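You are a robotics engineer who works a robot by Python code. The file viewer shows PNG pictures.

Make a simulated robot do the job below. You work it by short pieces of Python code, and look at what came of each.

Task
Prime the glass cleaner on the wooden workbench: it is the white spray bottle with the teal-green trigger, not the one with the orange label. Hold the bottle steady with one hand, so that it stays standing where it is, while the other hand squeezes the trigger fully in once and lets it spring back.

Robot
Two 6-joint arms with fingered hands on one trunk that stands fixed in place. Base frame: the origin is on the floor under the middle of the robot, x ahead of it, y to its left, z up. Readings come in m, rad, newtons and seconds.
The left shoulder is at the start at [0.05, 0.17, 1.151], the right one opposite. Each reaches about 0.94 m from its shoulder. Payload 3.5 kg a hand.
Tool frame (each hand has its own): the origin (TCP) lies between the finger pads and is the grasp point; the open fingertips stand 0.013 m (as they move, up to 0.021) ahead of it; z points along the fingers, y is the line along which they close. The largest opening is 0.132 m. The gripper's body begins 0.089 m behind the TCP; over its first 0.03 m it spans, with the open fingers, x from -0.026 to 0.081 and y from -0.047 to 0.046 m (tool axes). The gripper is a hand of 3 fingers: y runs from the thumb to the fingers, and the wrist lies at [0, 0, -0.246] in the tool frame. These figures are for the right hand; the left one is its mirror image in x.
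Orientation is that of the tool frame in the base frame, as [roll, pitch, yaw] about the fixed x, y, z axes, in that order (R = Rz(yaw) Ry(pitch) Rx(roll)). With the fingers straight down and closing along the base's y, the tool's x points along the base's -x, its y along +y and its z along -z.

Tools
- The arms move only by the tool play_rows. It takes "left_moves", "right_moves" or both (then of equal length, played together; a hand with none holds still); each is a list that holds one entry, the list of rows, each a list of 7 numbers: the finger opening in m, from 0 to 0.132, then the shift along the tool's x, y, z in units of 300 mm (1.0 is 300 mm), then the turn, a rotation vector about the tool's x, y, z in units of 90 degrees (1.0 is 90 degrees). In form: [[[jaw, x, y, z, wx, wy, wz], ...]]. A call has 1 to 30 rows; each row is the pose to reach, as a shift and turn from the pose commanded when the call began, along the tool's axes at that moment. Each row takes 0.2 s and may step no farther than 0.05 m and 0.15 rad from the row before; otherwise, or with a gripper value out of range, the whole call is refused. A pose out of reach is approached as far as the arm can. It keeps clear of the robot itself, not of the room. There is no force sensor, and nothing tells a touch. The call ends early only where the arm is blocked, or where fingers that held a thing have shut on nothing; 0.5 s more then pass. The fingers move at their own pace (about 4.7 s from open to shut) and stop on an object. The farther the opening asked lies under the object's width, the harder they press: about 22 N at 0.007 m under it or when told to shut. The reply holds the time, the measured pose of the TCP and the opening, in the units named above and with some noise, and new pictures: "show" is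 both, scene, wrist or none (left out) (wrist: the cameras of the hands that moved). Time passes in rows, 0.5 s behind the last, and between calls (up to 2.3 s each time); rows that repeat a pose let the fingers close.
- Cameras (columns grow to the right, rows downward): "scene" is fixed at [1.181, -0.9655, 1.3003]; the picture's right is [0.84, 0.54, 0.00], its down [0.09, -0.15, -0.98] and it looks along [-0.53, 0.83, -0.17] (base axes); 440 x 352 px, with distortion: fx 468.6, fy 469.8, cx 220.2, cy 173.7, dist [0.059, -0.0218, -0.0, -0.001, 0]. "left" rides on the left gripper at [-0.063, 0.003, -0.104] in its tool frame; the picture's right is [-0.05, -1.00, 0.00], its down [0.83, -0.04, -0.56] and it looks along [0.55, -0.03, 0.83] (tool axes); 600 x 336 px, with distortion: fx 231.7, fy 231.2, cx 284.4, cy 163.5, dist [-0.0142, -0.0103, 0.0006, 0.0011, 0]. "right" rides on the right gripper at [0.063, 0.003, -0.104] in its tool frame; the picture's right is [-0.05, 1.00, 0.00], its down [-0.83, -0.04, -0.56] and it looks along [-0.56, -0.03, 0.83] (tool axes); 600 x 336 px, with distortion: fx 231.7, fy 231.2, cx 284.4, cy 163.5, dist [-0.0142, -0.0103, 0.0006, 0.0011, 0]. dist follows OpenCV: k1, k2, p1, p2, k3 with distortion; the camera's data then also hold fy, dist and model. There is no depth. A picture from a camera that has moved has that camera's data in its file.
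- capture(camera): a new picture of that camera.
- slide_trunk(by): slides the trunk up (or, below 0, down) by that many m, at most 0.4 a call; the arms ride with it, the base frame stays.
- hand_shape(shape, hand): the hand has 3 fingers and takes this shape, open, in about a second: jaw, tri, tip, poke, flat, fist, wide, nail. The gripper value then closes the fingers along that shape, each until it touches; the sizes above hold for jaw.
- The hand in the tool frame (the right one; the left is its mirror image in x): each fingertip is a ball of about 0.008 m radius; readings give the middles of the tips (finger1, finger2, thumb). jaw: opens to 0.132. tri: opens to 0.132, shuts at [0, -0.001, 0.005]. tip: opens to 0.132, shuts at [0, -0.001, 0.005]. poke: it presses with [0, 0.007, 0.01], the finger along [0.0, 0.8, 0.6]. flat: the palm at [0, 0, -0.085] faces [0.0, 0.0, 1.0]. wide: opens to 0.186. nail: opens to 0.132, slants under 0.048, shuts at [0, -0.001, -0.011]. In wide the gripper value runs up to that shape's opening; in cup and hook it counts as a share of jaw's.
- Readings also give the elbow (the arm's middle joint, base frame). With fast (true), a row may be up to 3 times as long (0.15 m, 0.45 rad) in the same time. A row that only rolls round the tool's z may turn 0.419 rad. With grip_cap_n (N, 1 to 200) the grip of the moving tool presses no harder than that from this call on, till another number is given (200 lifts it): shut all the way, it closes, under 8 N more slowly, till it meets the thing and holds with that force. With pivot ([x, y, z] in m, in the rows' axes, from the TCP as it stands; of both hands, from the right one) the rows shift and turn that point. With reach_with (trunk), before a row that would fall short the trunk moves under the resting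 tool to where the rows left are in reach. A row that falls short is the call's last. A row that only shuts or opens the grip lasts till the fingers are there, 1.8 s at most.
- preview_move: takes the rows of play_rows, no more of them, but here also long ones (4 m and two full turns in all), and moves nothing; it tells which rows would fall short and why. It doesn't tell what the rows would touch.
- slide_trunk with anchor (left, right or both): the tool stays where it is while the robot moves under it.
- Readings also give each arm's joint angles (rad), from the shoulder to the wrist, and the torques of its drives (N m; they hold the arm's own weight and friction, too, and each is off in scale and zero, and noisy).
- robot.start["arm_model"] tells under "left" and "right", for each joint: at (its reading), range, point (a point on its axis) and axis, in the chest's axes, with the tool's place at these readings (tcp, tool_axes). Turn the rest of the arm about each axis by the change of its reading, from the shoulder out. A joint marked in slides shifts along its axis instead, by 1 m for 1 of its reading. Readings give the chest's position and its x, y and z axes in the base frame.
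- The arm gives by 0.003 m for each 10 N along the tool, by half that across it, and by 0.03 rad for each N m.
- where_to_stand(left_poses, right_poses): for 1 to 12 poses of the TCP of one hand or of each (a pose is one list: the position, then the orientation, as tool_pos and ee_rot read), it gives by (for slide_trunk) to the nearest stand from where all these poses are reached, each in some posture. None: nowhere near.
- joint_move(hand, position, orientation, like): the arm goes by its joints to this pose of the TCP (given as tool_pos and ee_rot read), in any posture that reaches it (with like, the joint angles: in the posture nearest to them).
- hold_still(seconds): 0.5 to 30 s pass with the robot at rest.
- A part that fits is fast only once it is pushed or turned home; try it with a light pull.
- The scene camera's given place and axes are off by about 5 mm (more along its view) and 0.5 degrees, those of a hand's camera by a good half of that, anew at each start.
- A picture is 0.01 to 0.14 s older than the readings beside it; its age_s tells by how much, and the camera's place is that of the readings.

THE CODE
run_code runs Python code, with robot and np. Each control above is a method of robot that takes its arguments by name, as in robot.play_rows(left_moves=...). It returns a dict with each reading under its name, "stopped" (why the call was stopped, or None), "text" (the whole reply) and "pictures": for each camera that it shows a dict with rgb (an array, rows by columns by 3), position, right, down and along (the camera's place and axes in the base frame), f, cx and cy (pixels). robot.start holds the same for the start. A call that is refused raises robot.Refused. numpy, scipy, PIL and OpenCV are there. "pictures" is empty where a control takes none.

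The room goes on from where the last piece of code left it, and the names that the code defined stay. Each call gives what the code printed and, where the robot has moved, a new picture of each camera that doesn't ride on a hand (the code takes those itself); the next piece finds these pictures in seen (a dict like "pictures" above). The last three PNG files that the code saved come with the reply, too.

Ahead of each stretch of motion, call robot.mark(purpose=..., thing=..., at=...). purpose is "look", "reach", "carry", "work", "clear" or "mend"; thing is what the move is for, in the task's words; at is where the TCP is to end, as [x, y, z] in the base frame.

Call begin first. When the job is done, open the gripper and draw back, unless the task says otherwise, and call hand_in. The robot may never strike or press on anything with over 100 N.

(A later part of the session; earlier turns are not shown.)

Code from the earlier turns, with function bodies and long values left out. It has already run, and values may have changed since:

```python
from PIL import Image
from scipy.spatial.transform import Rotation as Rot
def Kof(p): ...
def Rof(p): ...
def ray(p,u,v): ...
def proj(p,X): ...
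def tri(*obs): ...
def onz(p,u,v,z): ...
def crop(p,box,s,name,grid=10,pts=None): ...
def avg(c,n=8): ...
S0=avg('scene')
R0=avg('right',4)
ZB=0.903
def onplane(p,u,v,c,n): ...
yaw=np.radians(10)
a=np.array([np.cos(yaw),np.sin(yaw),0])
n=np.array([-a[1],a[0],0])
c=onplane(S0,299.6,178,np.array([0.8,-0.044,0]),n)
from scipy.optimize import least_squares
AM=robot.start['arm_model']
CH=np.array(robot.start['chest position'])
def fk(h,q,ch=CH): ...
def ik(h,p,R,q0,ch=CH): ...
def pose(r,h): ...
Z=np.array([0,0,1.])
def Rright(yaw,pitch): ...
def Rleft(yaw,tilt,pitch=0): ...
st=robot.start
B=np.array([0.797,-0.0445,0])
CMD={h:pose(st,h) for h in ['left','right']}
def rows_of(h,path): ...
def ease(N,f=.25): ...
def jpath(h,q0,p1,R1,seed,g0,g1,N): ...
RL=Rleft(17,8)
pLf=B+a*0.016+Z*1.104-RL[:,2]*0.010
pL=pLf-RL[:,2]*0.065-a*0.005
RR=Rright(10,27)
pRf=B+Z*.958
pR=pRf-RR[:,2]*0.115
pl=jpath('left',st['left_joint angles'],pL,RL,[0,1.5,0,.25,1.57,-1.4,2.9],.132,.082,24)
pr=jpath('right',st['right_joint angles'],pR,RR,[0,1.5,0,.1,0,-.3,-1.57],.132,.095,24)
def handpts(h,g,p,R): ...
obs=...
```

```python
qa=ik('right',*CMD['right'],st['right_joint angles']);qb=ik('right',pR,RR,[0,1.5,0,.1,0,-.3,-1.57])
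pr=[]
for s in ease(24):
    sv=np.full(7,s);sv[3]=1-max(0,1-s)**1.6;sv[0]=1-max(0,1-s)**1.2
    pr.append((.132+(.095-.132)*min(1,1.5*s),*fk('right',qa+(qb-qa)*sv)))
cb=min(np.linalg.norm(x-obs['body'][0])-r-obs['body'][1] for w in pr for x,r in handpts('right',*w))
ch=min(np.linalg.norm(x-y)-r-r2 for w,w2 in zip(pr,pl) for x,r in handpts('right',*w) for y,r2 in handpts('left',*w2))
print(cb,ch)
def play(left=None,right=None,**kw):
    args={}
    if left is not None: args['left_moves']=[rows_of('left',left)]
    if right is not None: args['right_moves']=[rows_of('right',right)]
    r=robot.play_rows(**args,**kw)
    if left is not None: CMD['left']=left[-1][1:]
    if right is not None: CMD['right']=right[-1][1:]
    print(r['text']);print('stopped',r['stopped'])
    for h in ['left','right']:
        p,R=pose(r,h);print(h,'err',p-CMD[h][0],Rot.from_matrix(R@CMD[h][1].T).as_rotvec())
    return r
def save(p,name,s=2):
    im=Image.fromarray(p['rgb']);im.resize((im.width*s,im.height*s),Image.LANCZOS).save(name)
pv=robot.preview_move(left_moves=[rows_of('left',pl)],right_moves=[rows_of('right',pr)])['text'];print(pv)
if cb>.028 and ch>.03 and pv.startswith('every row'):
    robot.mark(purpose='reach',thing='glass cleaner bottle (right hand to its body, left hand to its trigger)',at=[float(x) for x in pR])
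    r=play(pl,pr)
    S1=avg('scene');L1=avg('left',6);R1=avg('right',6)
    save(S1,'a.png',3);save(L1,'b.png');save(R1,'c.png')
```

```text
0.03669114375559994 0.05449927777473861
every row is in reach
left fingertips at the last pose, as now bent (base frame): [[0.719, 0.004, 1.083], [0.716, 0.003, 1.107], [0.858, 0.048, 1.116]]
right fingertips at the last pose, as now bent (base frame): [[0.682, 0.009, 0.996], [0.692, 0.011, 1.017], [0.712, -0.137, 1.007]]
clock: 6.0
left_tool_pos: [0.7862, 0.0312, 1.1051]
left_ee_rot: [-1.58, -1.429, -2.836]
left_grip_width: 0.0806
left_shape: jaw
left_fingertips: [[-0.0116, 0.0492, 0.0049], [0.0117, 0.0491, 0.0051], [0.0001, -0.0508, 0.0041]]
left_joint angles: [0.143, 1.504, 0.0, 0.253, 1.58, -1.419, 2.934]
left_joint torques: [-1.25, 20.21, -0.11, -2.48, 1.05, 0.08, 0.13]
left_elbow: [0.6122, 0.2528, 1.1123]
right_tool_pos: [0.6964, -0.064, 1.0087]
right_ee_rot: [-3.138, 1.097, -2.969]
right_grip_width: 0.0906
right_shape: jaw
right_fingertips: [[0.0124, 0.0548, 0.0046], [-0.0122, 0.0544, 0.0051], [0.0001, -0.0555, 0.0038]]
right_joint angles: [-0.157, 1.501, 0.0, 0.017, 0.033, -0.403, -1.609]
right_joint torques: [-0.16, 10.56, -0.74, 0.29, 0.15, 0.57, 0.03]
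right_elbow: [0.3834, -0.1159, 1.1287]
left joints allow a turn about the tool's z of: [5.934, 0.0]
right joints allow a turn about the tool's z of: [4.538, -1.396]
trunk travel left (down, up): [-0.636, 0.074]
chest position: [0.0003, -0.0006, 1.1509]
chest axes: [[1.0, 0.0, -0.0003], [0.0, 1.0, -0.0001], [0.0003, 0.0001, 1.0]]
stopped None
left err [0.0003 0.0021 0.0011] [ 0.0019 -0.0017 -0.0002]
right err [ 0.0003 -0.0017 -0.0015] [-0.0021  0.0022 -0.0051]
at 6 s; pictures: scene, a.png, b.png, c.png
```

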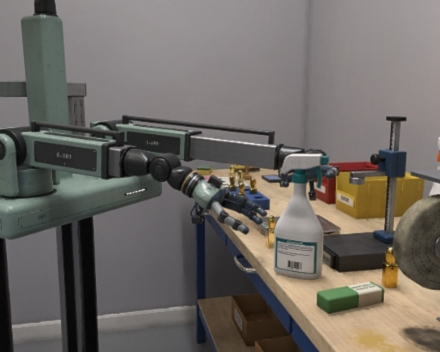

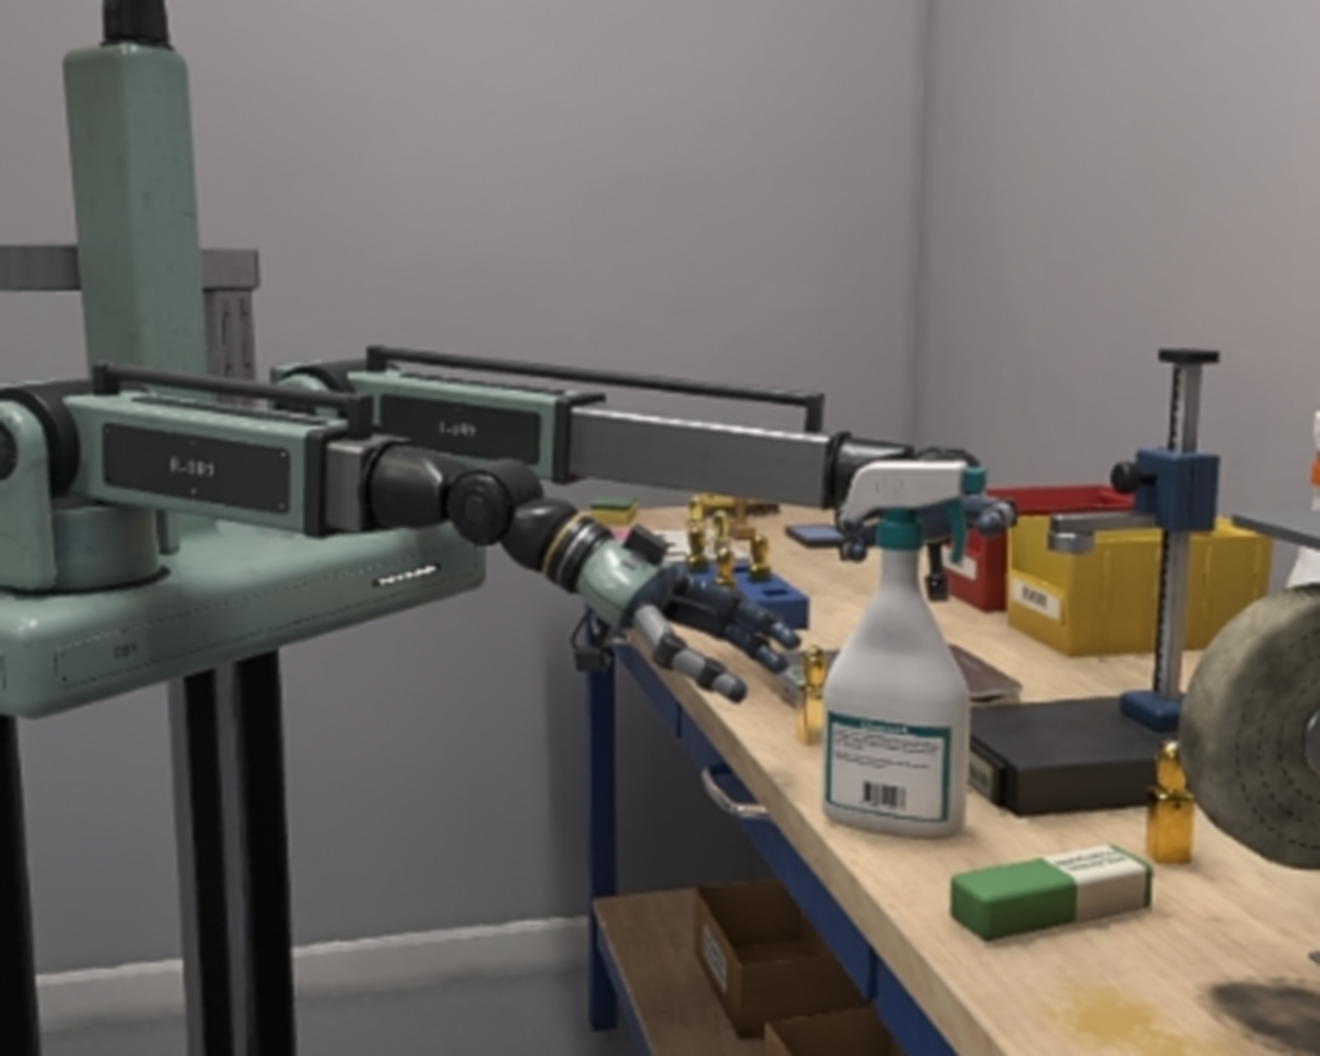

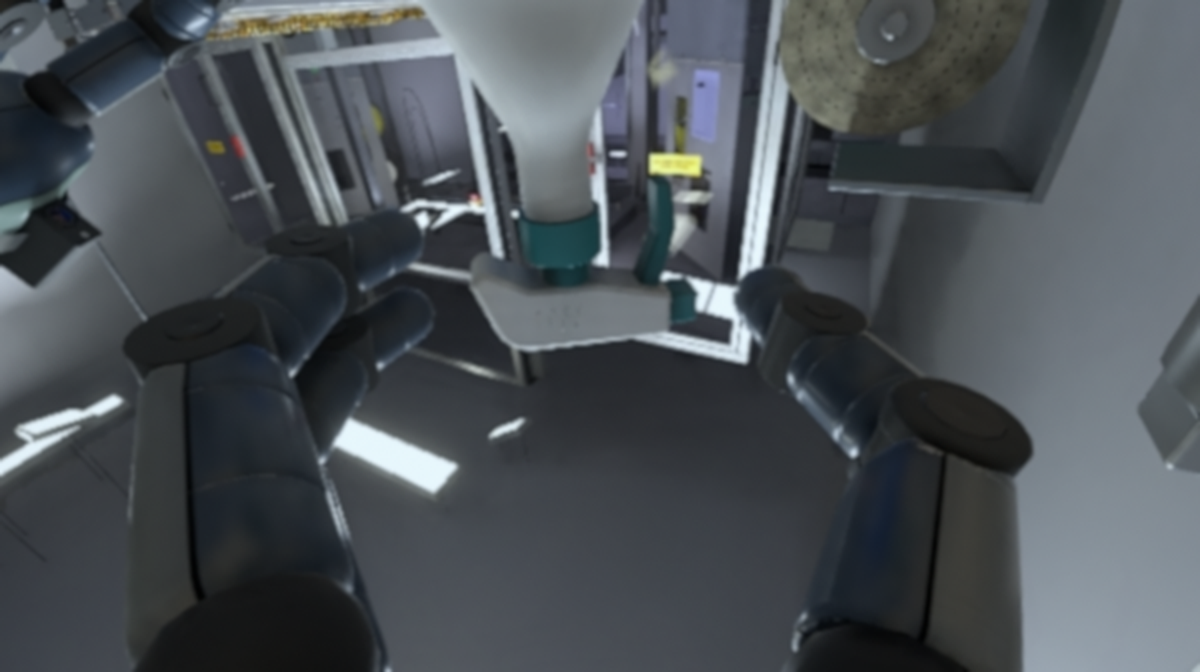

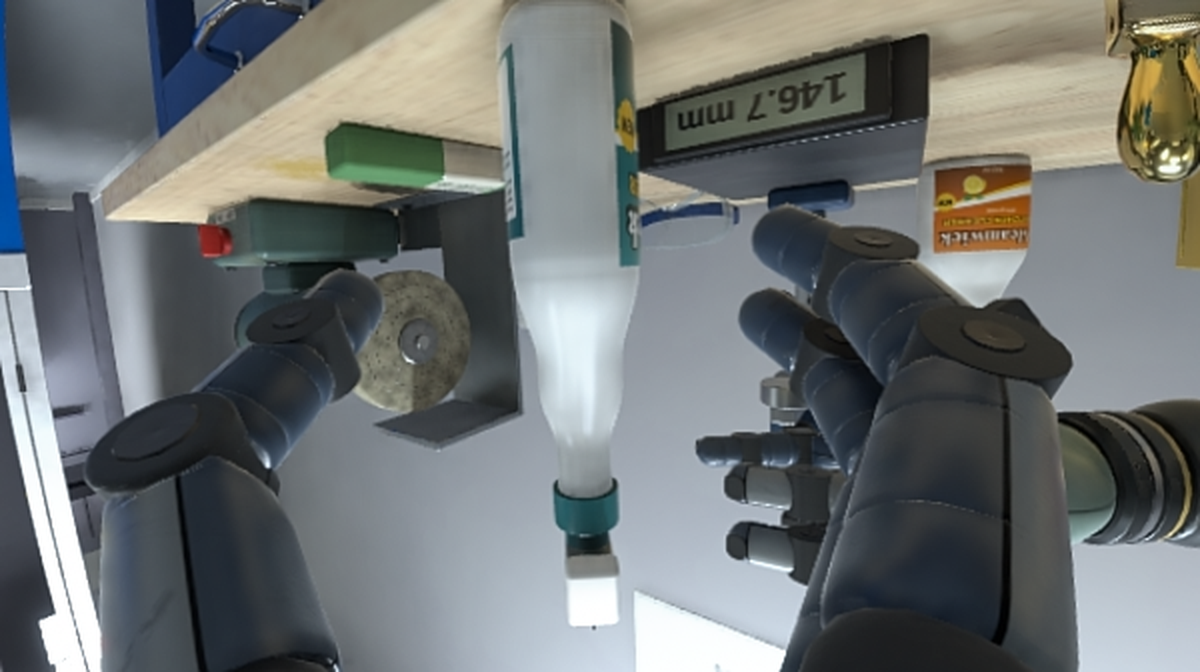

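```python
Lb=dict(L1);Lb['rgb']=(255*(L1['rgb']/255.)**.6).astype(np.uint8)
crop(Lb,(225,60,365,185),8,'a.png')
crop(R1,(235,0,335,170),6,'b.png')
crop(R1,(255,200,395,325),8,'c.png')
```

```text
at 6 s; pictures: a.png, b.png, c.png
```

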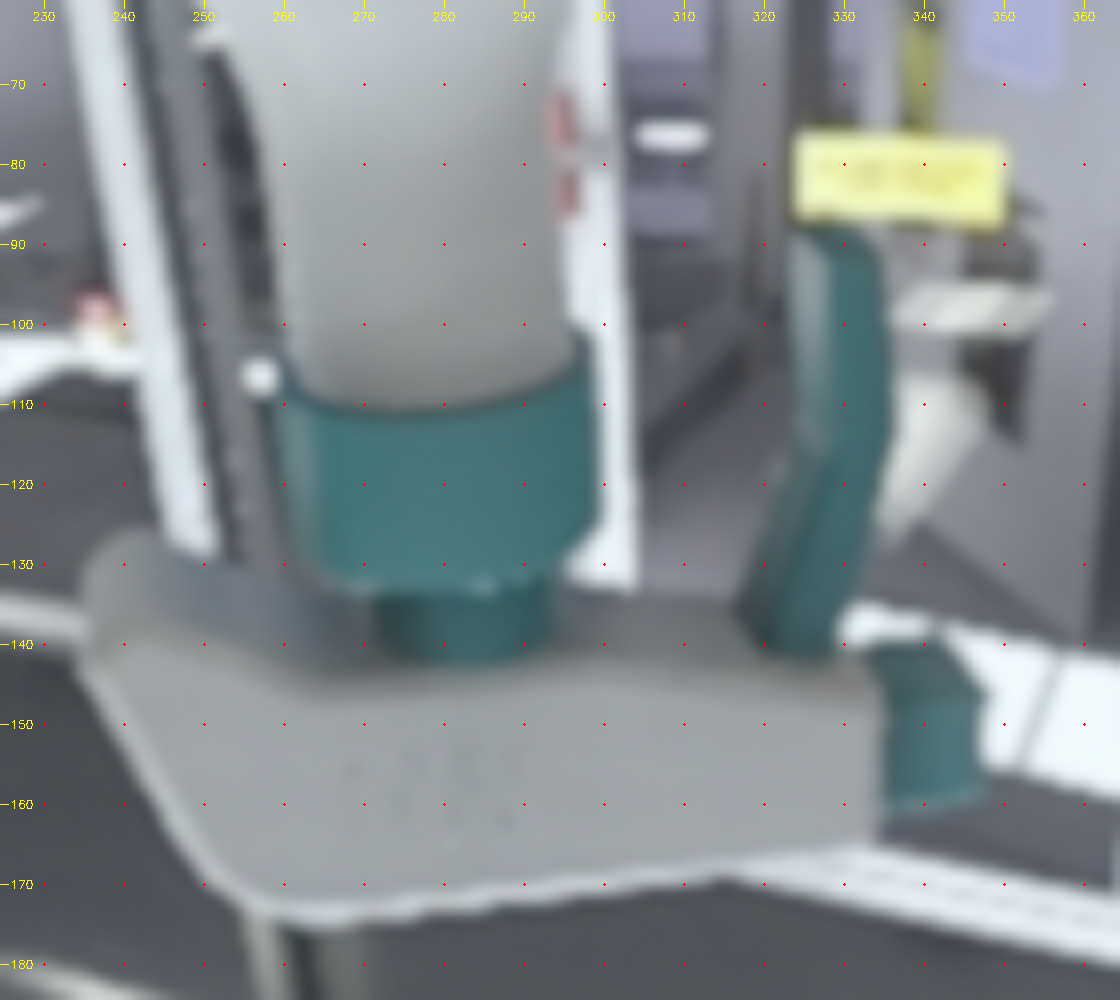

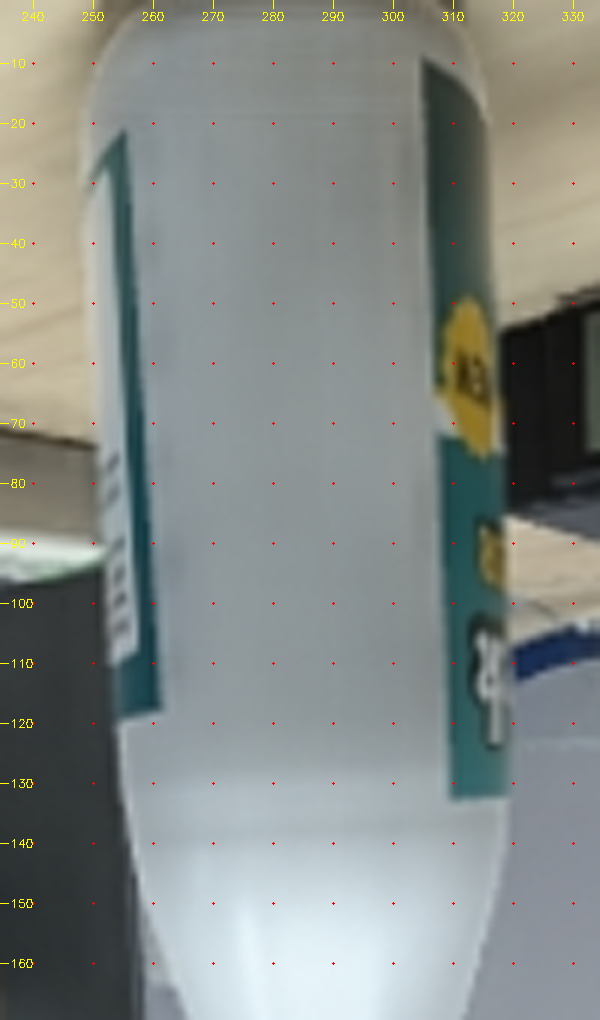

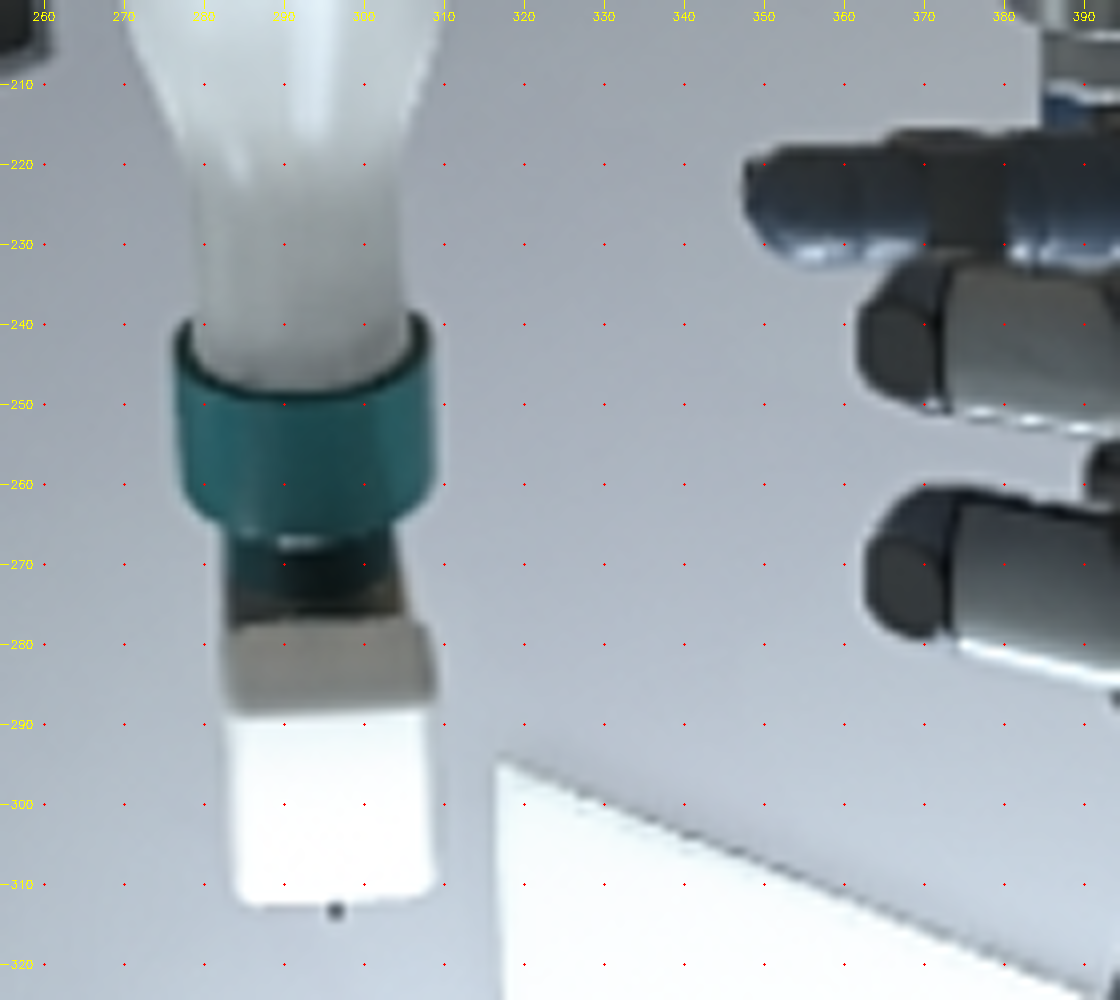

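```python
C,e=tri((S1,299.6,178),(L1,279.3,115),(R1,292.5,250.5));print('collar',C,e)
print(tri((L1,279.3,115),(R1,292.5,250.5)))
print('tail',tri((S1,283,172),(L1,238,134),(R1,295.5,284)))
for v,ul,ur in [(25,248.5,316.3),(70,250.7,318),(110,253,319.3),(230,279,304.7)]:
    l=onplane(R1,ul,v,C-a*.01,a);rr=onplane(R1,ur,v,C-a*.01,a);print(v,(l-C)@n,(rr-C)@n,((l+rr)/2-C)@n,l[2])
# label edges
print('label',tri((S1,275.5,236.5),(R1,261.5,117.5)),tri((S1,275.3,267.5),(R1,255.3,21)))
for nm,(u,v,off) in dict(tip_f=(334.5,96,.006),tip_b=(327,96,.006),tipfar=(332,89,-.006),knee_f=(336.3,116,.006),knee_b=(327,118,.006),top_f=(329,141,.006),noz=(347.5,153,.008),colb=(279,112,.016),colt=(281,132.5,.016),coll=(259.5,116,0),colr=(299.5,113,0),tail=(239,139,.011)).items():
    X=onplane(L1,u,v,C+n*off,n);print(nm,round((X-C)@a,4),round(X[2],4))
pl_,Rl_=pose(r,'left');tips=pl_+np.array(r['left_fingertips'])@Rl_.T;print(tips)
print('in R1',proj(R1,tips),'in S',proj(S1,tips),'in L',proj(L1,tips))
pr_,Rr_=pose(r,'right');tipr=pr_+np.array(r['right_fingertips'])@Rr_.T
crop(S1,(230,150,350,250),8,'a.png',pts=np.r_[proj(S1,tips),proj(S1,tipr)])
crop(Lb,(150,80,420,200),4,'b.png',grid=20,pts=proj(L1,tips))
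crop(R1,(130,80,430,290),4,'c.png',grid=20,pts=np.r_[proj(R1,tips),proj(R1,tipr)])
```

```text
collar [ 0.8009 -0.0454  1.1167] [array([1.4, 0.9]), array([-3.2,  2.4]), array([-0.7,  0.3])]
(array([ 0.8031, -0.0447,  1.1161]), [array([-0.5,  1.6]), array([-0.5, -1.3])])
tail (array([ 0.7645, -0.0508,  1.1282]), [array([1.3, 0.4]), array([-3.4,  2.2]), array([-1.8, -0.6])])
25 -0.029941842205718237 0.030201001197204442 0.00012957949574310192 0.8986003738369795
70 -0.030157818375304166 0.030577793840890353 0.00020998773279309272 0.937657414768952
110 -0.03009823637407271 0.030772231406824346 0.00033699751637581744 0.9734513563875966
230 -0.011445560083270242 0.013593148785154111 0.0010737943509419212 1.0896392499719199
label (array([ 0.7556, -0.0707,  0.9864]), [array([-0.3,  1.1]), array([1.3, 3.1])]) (array([ 0.756 , -0.0713,  0.9165]), [array([-0.6,  0.9]), array([1.7, 3.3])])
tip_f 0.0473 1.1028
tip_b 0.0412 1.102
tipfar 0.0488 1.1007
knee_f 0.0493 1.1198
knee_b 0.0415 1.1205
top_f 0.0436 1.1424
noz 0.0604 1.1563
colb 0.0018 1.1062
colt 0.0017 1.1233
coll -0.0134 1.1136
colr 0.0197 1.1155
tail -0.0323 1.1264
[[0.7426 0.0128 1.0867]
 [0.7396 0.0116 1.1097]
 [0.8355 0.042  1.1124]]
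in R1 [[374.1778 241.7758]
 [374.63   270.6436]
 [356.3431 226.045 ]] in S [[286.8476 185.3281]
 [285.6868 175.4059]
 [330.7847 176.2821]] in L [[189.4024 123.6461]
 [196.7788 161.7553]
 [378.4101 153.3202]]
at 6 s; pictures: a.png, b.png, c.png
```

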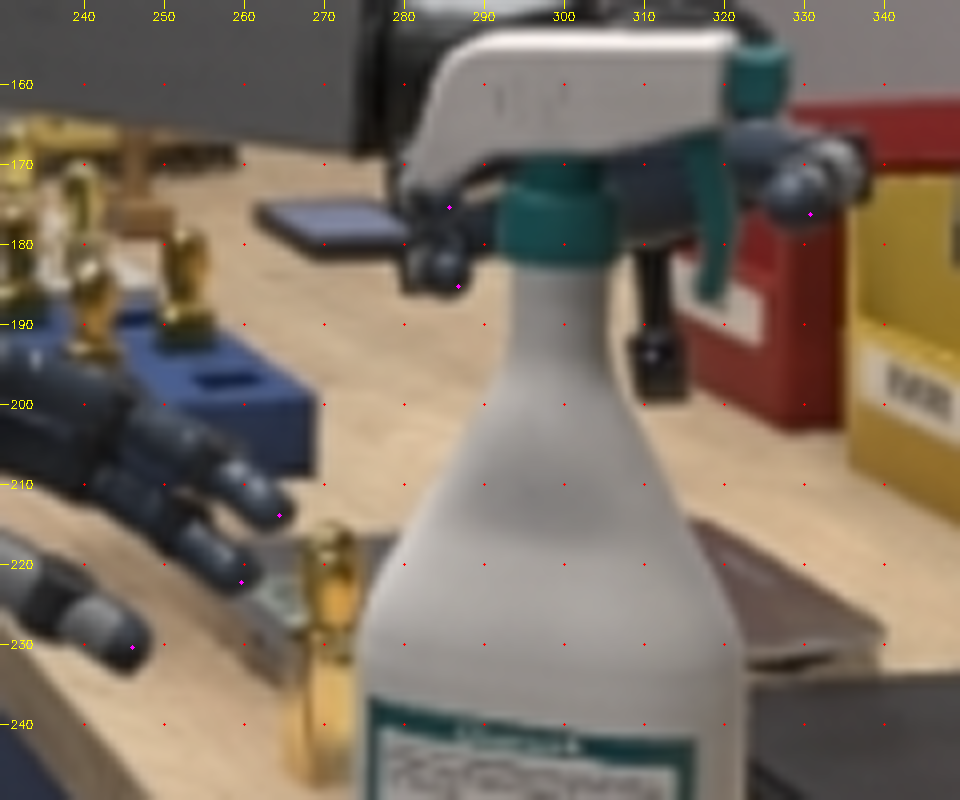

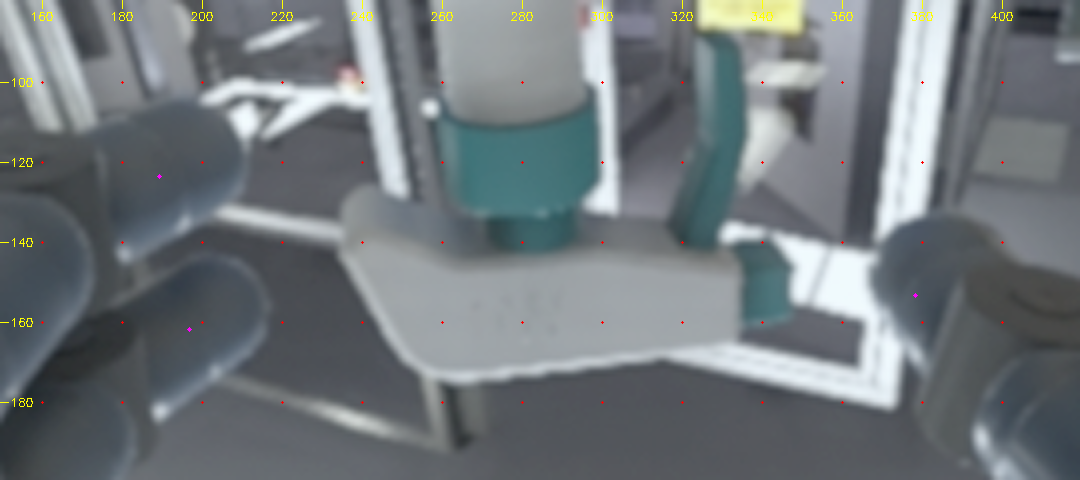

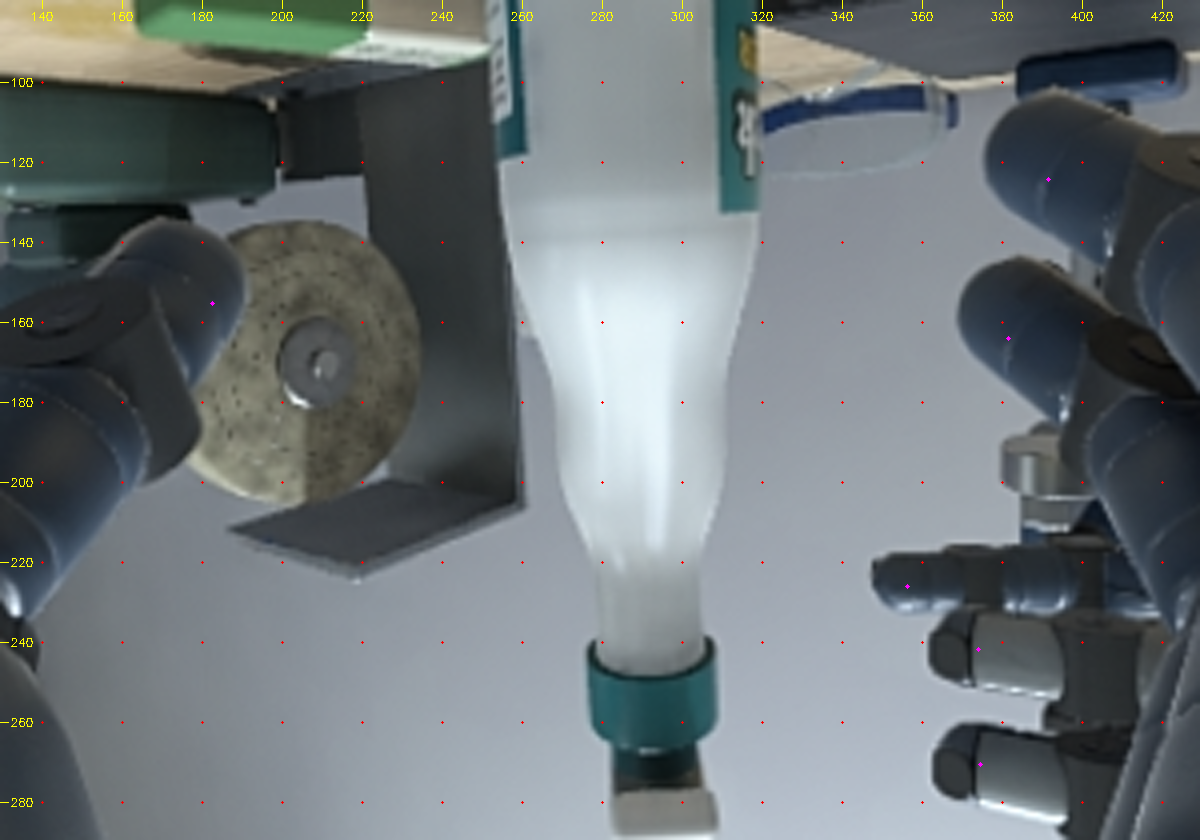

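```python
C=np.array([0.801,-0.0451,1.115]);B=C*[1,1,0]
yaw=np.radians(9); a=np.array([np.cos(yaw),np.sin(yaw),0]); n=np.array([-a[1],a[0],0])
errR=R1['position']-Rr_@np.array([.063,.003,-.104])-CMD['right'][0];errL=L1['position']-Rl_@np.array([-.063,.003,-.104])-CMD['left'][0]
print(errR,errL)
errR=(errR+pr_-CMD['right'][0])/2
def line(h,p1,R1,g0,g1,N,f=.35):
    p0,R0_=CMD[h];w=Rot.from_matrix(R0_.T@R1).as_rotvec()
    return [(g0+(g1-g0)*s,p0+(p1-p0)*s,R0_@Rot.from_rotvec(w*s).as_matrix()) for s in ease(N,f)]
pRf=B+Z*.958-a*.002-errR
path=line('right',pRf,RR,.092,.078,8)
path+=[(0.045,pRf,RR)]
robot.mark(purpose='reach',thing='body of the glass cleaner bottle, to hold it steady',at=[float(x) for x in pRf])
r=play(right=path,grip_cap_n=20)
S2=avg('scene');L2=avg('left',6);R2=avg('right',4)
crop(S2,(200,140,360,300),6,'a.png');save(L2,'b.png');save(R2,'c.png')
```

```text
[ 0.0009 -0.0018 -0.0022] [-0.0003  0.0015  0.002 ]
clock: 9.8
left_tool_pos: [0.7861, 0.0309, 1.1047]
left_ee_rot: [-1.58, -1.429, -2.835]
left_grip_width: 0.0806
left_shape: jaw
left_fingertips: [[-0.0116, 0.0492, 0.0049], [0.0117, 0.0491, 0.0051], [0.0001, -0.0508, 0.0041]]
left_joint angles: [0.143, 1.504, 0.0, 0.253, 1.58, -1.419, 2.934]
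left_joint torques: [-1.06, 20.45, -0.17, -2.23, 1.04, -0.04, 0.17]
left_elbow: [0.6153, 0.2523, 1.1148]
right_tool_pos: [0.797, -0.0443, 0.9578]
right_ee_rot: [-3.14, 1.096, -2.968]
right_grip_width: 0.0517
right_shape: jaw
right_fingertips: [[0.012, 0.0345, 0.0049], [-0.0113, 0.0328, 0.0049], [-0.0003, -0.0341, 0.0045]]
right_joint angles: [-0.164, 1.424, 0.0, 0.124, 0.024, -0.326, -1.599]
right_joint torques: [0.69, 14.38, -0.75, -3.21, 0.06, 0.99, 0.01]
right_elbow: [0.4818, -0.0974, 1.0874]
right joints allow a turn about the tool's z of: [4.538, -1.396]
trunk travel left (down, up): [-0.636, 0.074]
chest position: [0.0008, -0.0005, 1.1509]
chest axes: [[1.0, 0.0, -0.0007], [0.0, 1.0, -0.0002], [0.0007, 0.0002, 1.0]]
stopped None
left err [0.0002 0.0018 0.0007] [ 0.0019 -0.0017  0.0008]
right err [-0.0014 -0.0006 -0.0021] [-0.0013  0.0034 -0.0024]
at 10 s; pictures: scene, a.png, b.png, c.png
```

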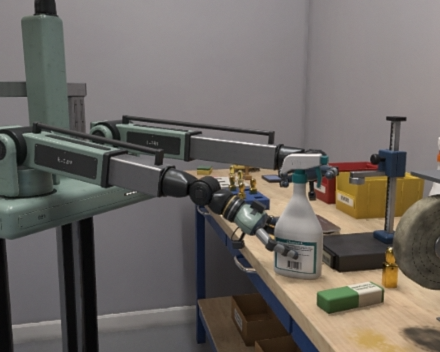

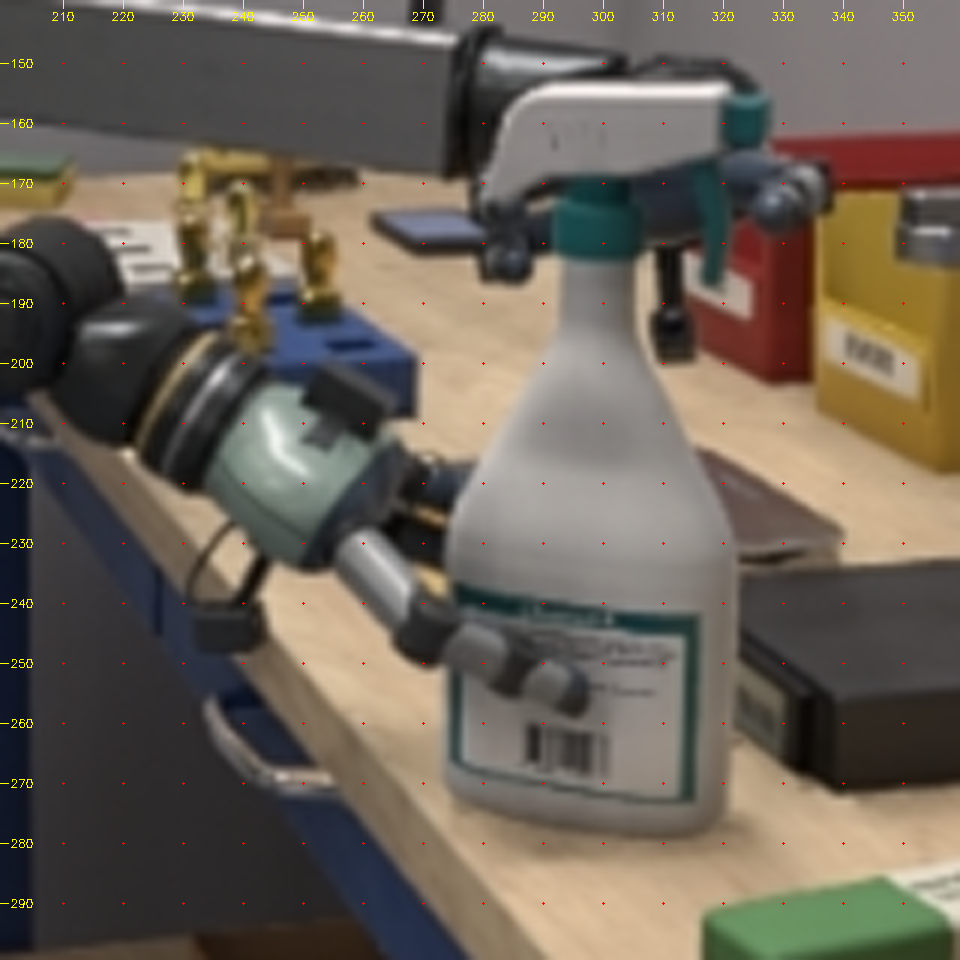

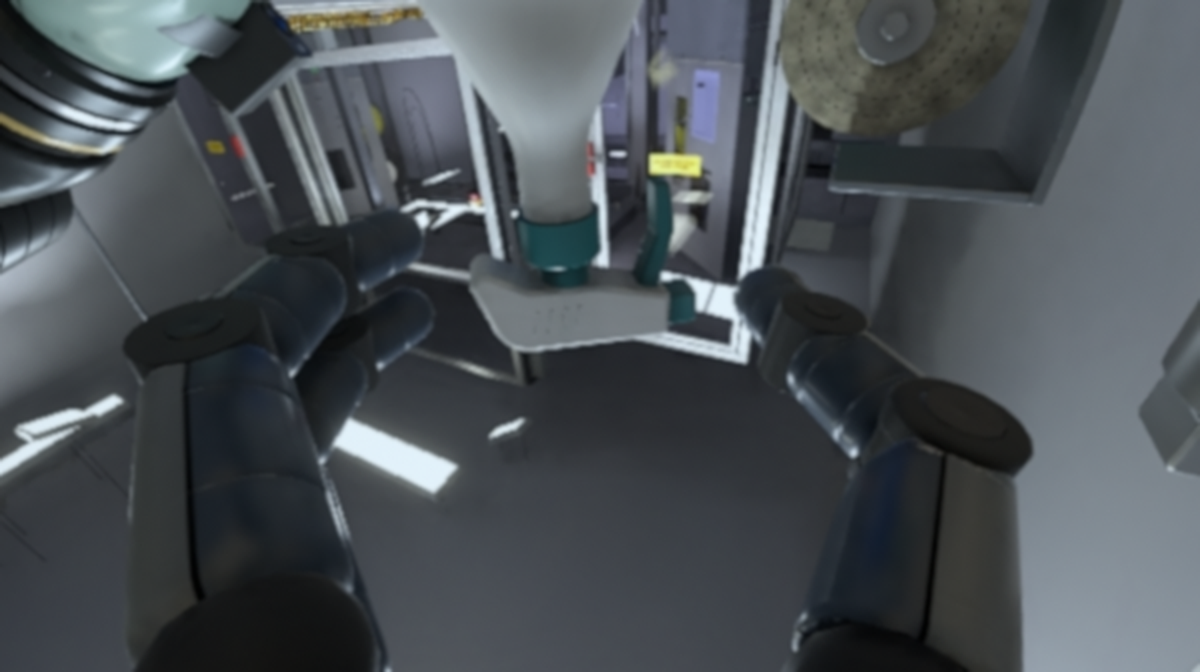

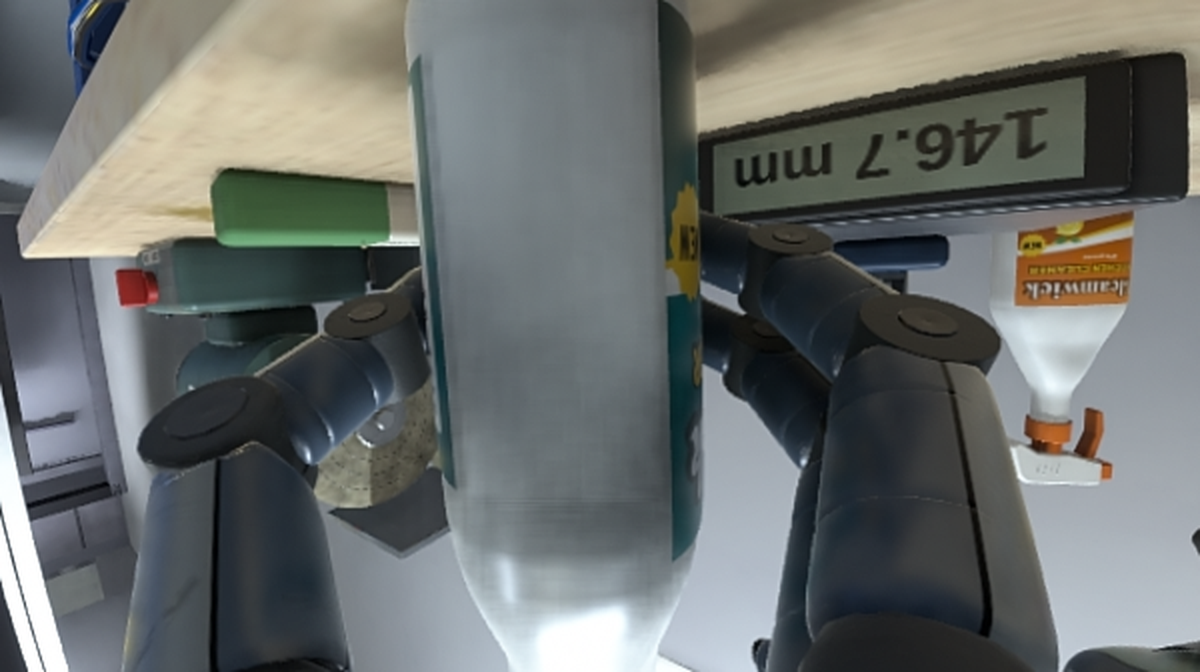

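```python
errL=np.array([0.0001,0.0018,0.0011])
C=C-a*0.0005
pLt=C*[1,1,0]+a*0.0138+Z*1.103
pLf=pLt-errL
print(ik('left',pLf,RL,r['left_joint angles']))
path=line('left',pLf,RL,.082,.082,7)
p0=CMD['left'][0]
# finish the sideways correction early, then go straight along the fingers
d=pLf-p0;dz=RL[:,2]*(d@RL[:,2]);print(d-dz)
path=[(.082 if i<5 else .074,p0+dz*s+(d-dz)*min(1,2*s),RL) for i,s in enumerate(ease(7,.35))]
pv=robot.preview_move(left_moves=[rows_of('left',path)])['text'];print(pv)
if pv.startswith('every row'):
    robot.mark(purpose='reach',thing='teal-green trigger of the glass cleaner',at=[float(x) for x in pLt])
    r=play(left=path)
    S3=avg('scene');L3=avg('left',6)
    pl_,Rl_=pose(r,'left');tips=pl_+np.array(r['left_fingertips'])@Rl_.T;print([((t-C)@a,(t-C)@n,t[2]) for t in tips])
    def bright(p): q=dict(p);q['rgb']=(255*(p['rgb']/255.)**.6).astype(np.uint8);return q
    crop(S3,(260,140,350,230),11,'a.png');save(bright(L3),'b.png')
```

```text
[ 0.0311  1.4988  0.      0.2741  1.5902 -1.3058  2.9278]
[ 0.005   0.0015 -0.0021]
every row is in reach
left fingertips at the last pose, as now bent (base frame): [[0.771, -0.063, 1.084], [0.768, -0.064, 1.108], [0.864, -0.033, 1.11]]
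clock: 11.8
left_tool_pos: [0.8142, -0.0446, 1.1015]
left_ee_rot: [-1.58, -1.429, -2.835]
left_grip_width: 0.0726
left_shape: jaw
left_fingertips: [[-0.0113, 0.0442, 0.0053], [0.0117, 0.0431, 0.0054], [-0.0001, -0.045, 0.0043]]
left_joint angles: [0.03, 1.501, 0.0, 0.274, 1.588, -1.304, 2.929]
left_joint torques: [-0.9, 21.23, -0.4, -2.4, 1.04, 0.08, 0.15]
left_elbow: [0.6406, 0.1871, 1.1078]
right_tool_pos: [0.797, -0.0444, 0.9578]
right_ee_rot: [-3.14, 1.096, -2.968]
right_grip_width: 0.0517
right_shape: jaw
right_fingertips: [[0.012, 0.0345, 0.0049], [-0.0113, 0.0328, 0.0049], [-0.0003, -0.0341, 0.0045]]
right_joint angles: [-0.164, 1.424, 0.0, 0.124, 0.024, -0.326, -1.597]
right_joint torques: [0.72, 14.99, -0.72, -2.96, 0.04, 1.12, 0.02]
right_elbow: [0.4818, -0.0974, 1.0874]
left joints allow a turn about the tool's z of: [5.934, 0.0]
trunk travel left (down, up): [-0.636, 0.074]
chest position: [0.0008, -0.0006, 1.1509]
chest axes: [[1.0, 0.0, -0.0007], [0.0, 1.0, -0.0002], [0.0007, 0.0002, 1.0]]
stopped None
left err [ 0.0002  0.0002 -0.0004] [ 0.0019 -0.0017  0.0008]
right err [-0.0014 -0.0007 -0.0021] [-0.0013  0.0034 -0.0024]
[(np.float64(-0.027390493399216658), np.float64(-0.012696329611534085), np.float64(1.0840603643783049)), (np.float64(-0.02951236094934305), np.float64(-0.013127323743248933), np.float64(1.10698484740755)), (np.float64(0.05834262375649668), np.float64(0.0003992841024119682), np.float64(1.1077546152468138))]
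at 12 s; pictures: scene, a.png, b.png
```

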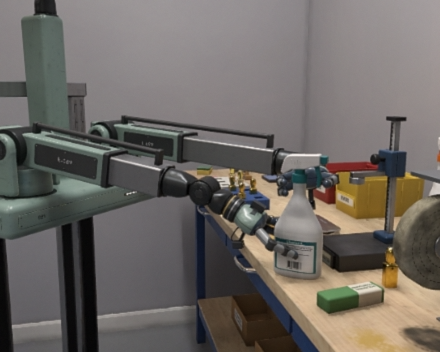

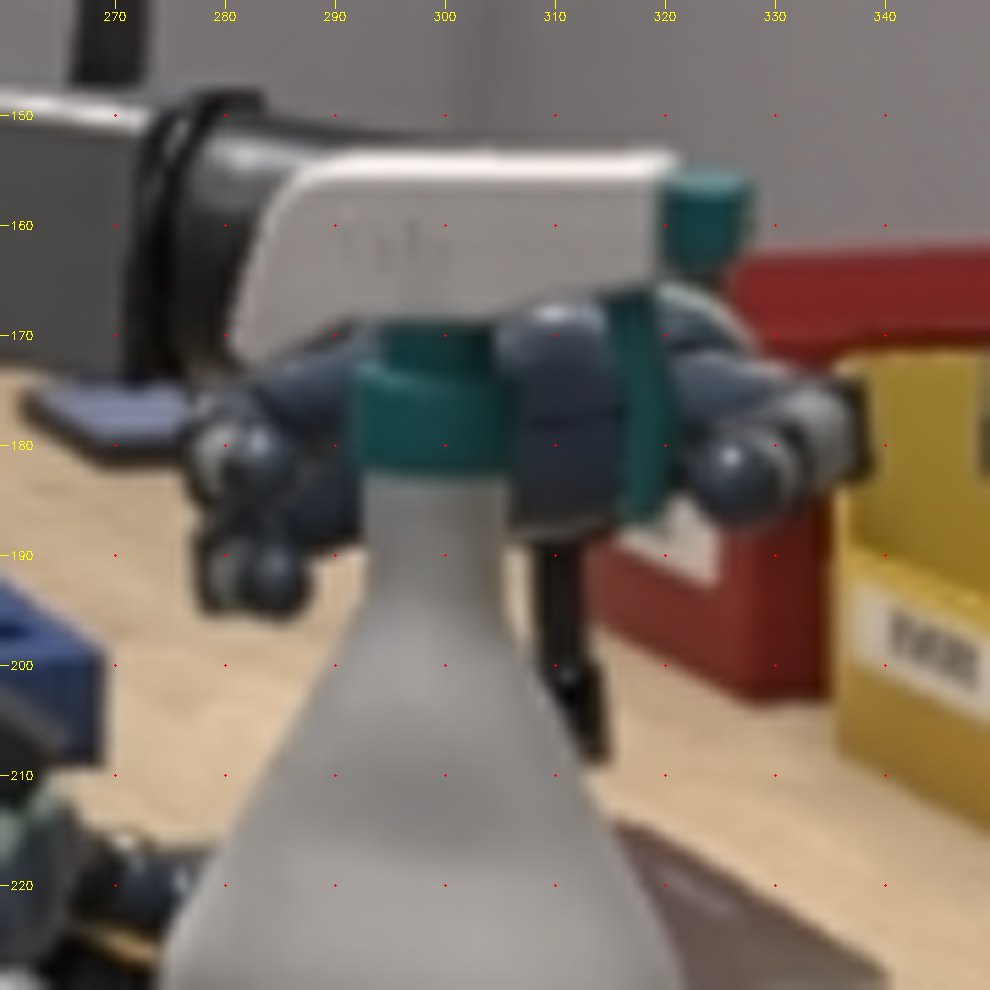

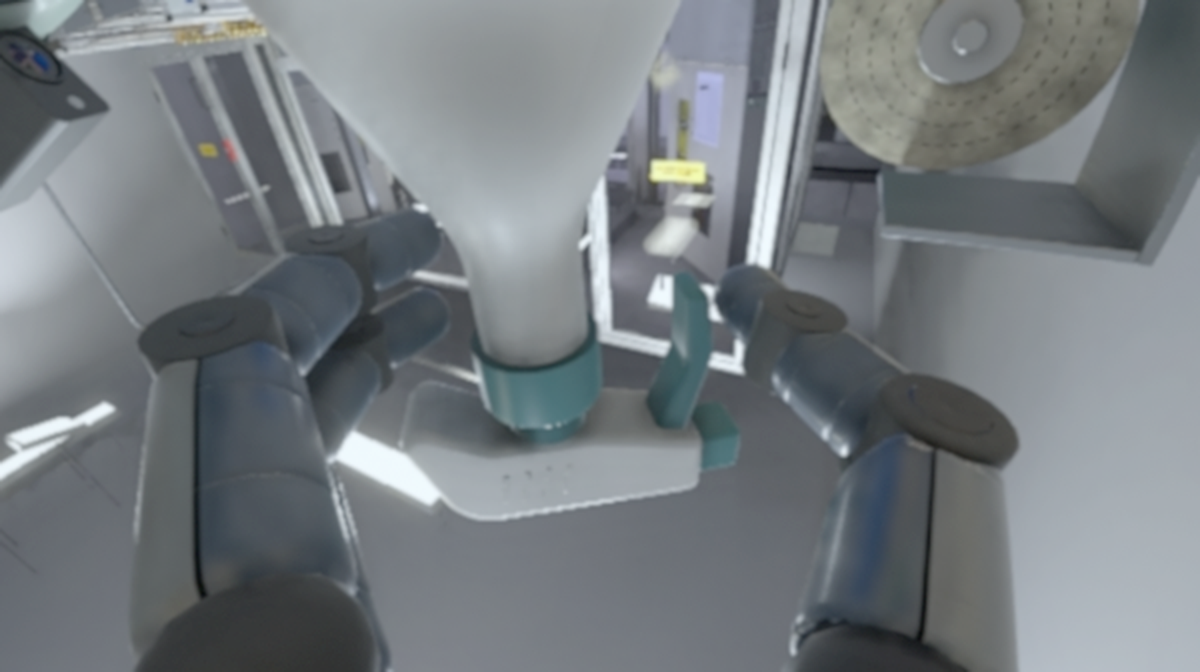

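```python
def Pt(aa,nn,z): return C*[1,1,0]+a*aa+n*nn+Z*z
crop(bright(L3),(300,115,410,240),8,'a.png',pts=proj(L3,[tips[2]]))
crop(bright(L2),(290,70,370,170),10,'b.png')
crop(bright(L3),(180,90,320,230),7,'c.png',pts=proj(L3,tips))
```

```text
at 12 s; pictures: a.png, b.png, c.png
```

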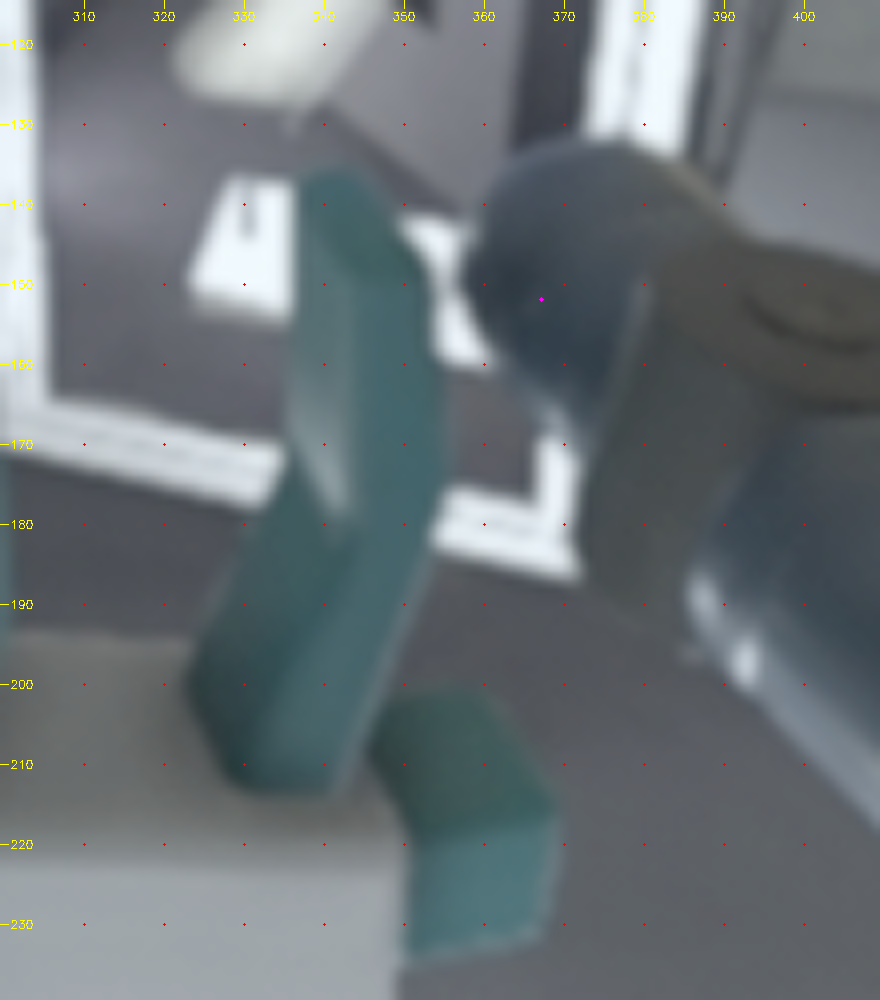

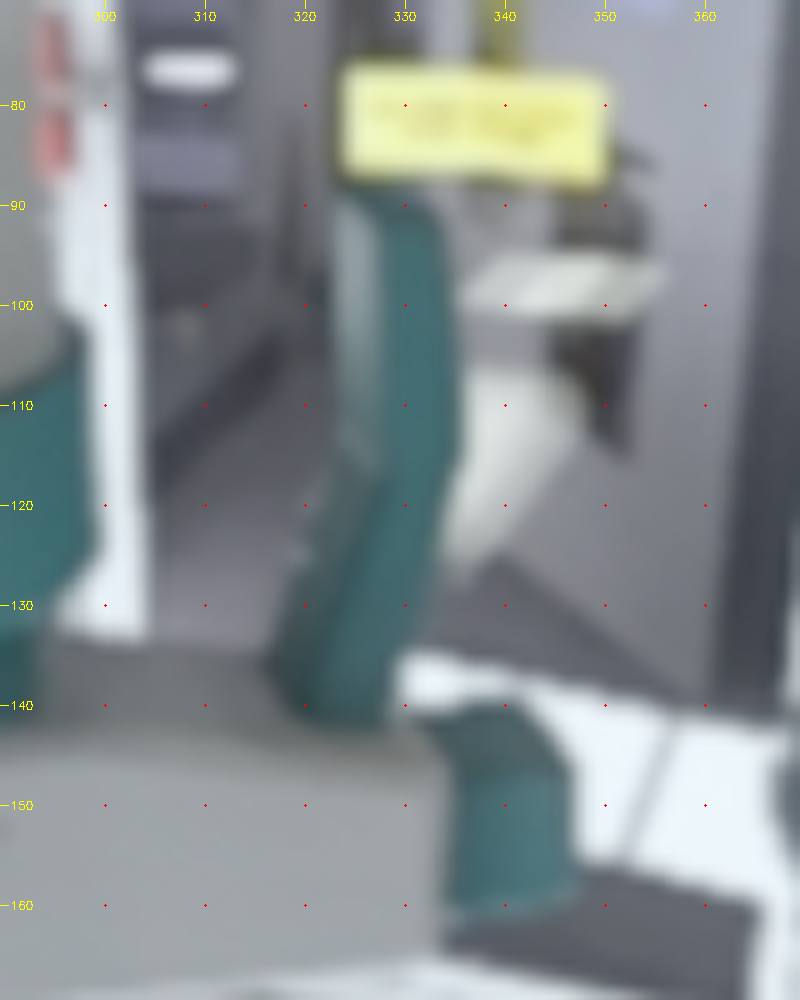

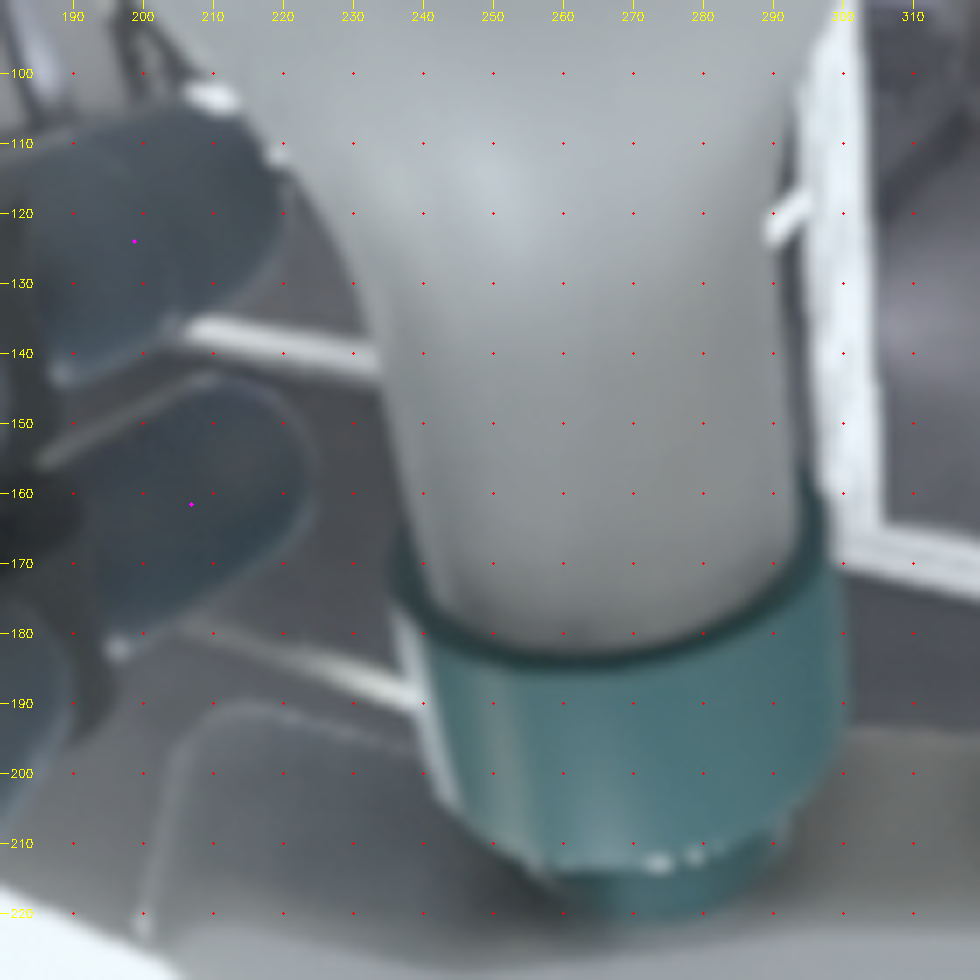

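```python
def loc(X): return np.array([(X-C)@a,(X-C)@n,X[2]])
for nm,u2,u3 in [('tip near front',(333.5,92),(352.5,149.5)),('knee near back',(328,117.5),(343.5,181.5)),('top near front',(328,142),(341.5,213.5)),('noz near bottom front',(347,146.5),(369.3,216.3)),('noz far bottom front',(341.5,139),(359.5,201)),('collar bottom centre',(278,104),(266.5,167))]:
    X,e=tri((L2,u2[0]-3.3,u2[1]+2.5),(L3,u3[0]-4,u3[1]+3));print(nm,loc(X),e)
for uv in [(352.5,149.5),(343.5,135.5),(344,150),(336.5,138)]: print(loc(onz(L3,uv[0]-4,uv[1]+3,1.0985)))
```

```text
tip near front [0.0425 0.0119 1.0988] [array([ 0.4, -0.2]), array([-0.7,  0.2])]
knee near back [0.0398 0.0087 1.1204] [array([ 0.9, -0.2]), array([-1.4,  0.3])]
top near front [0.039  0.0112 1.142 ] [array([ 0.6, -0.1]), array([-0.8,  0.1])]
noz near bottom front [0.0569 0.0101 1.1499] [array([ 0.8, -0.2]), array([-1.1,  0.2])]
noz far bottom front [ 0.056  -0.0028  1.149 ] [array([ 0.6, -0.1]), array([-0.8,  0.1])]
collar bottom centre [0.0005 0.0064 1.1047] [array([1. , 0.2]), array([-1.6, -0.3])]
[0.0427 0.0123 1.0985]
[ 0.0434 -0.0023  1.0985]
[0.0388 0.0116 1.0985]
[ 0.0391 -0.0008  1.0985]
at 12 s; pictures: none, as the robot has not moved
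```

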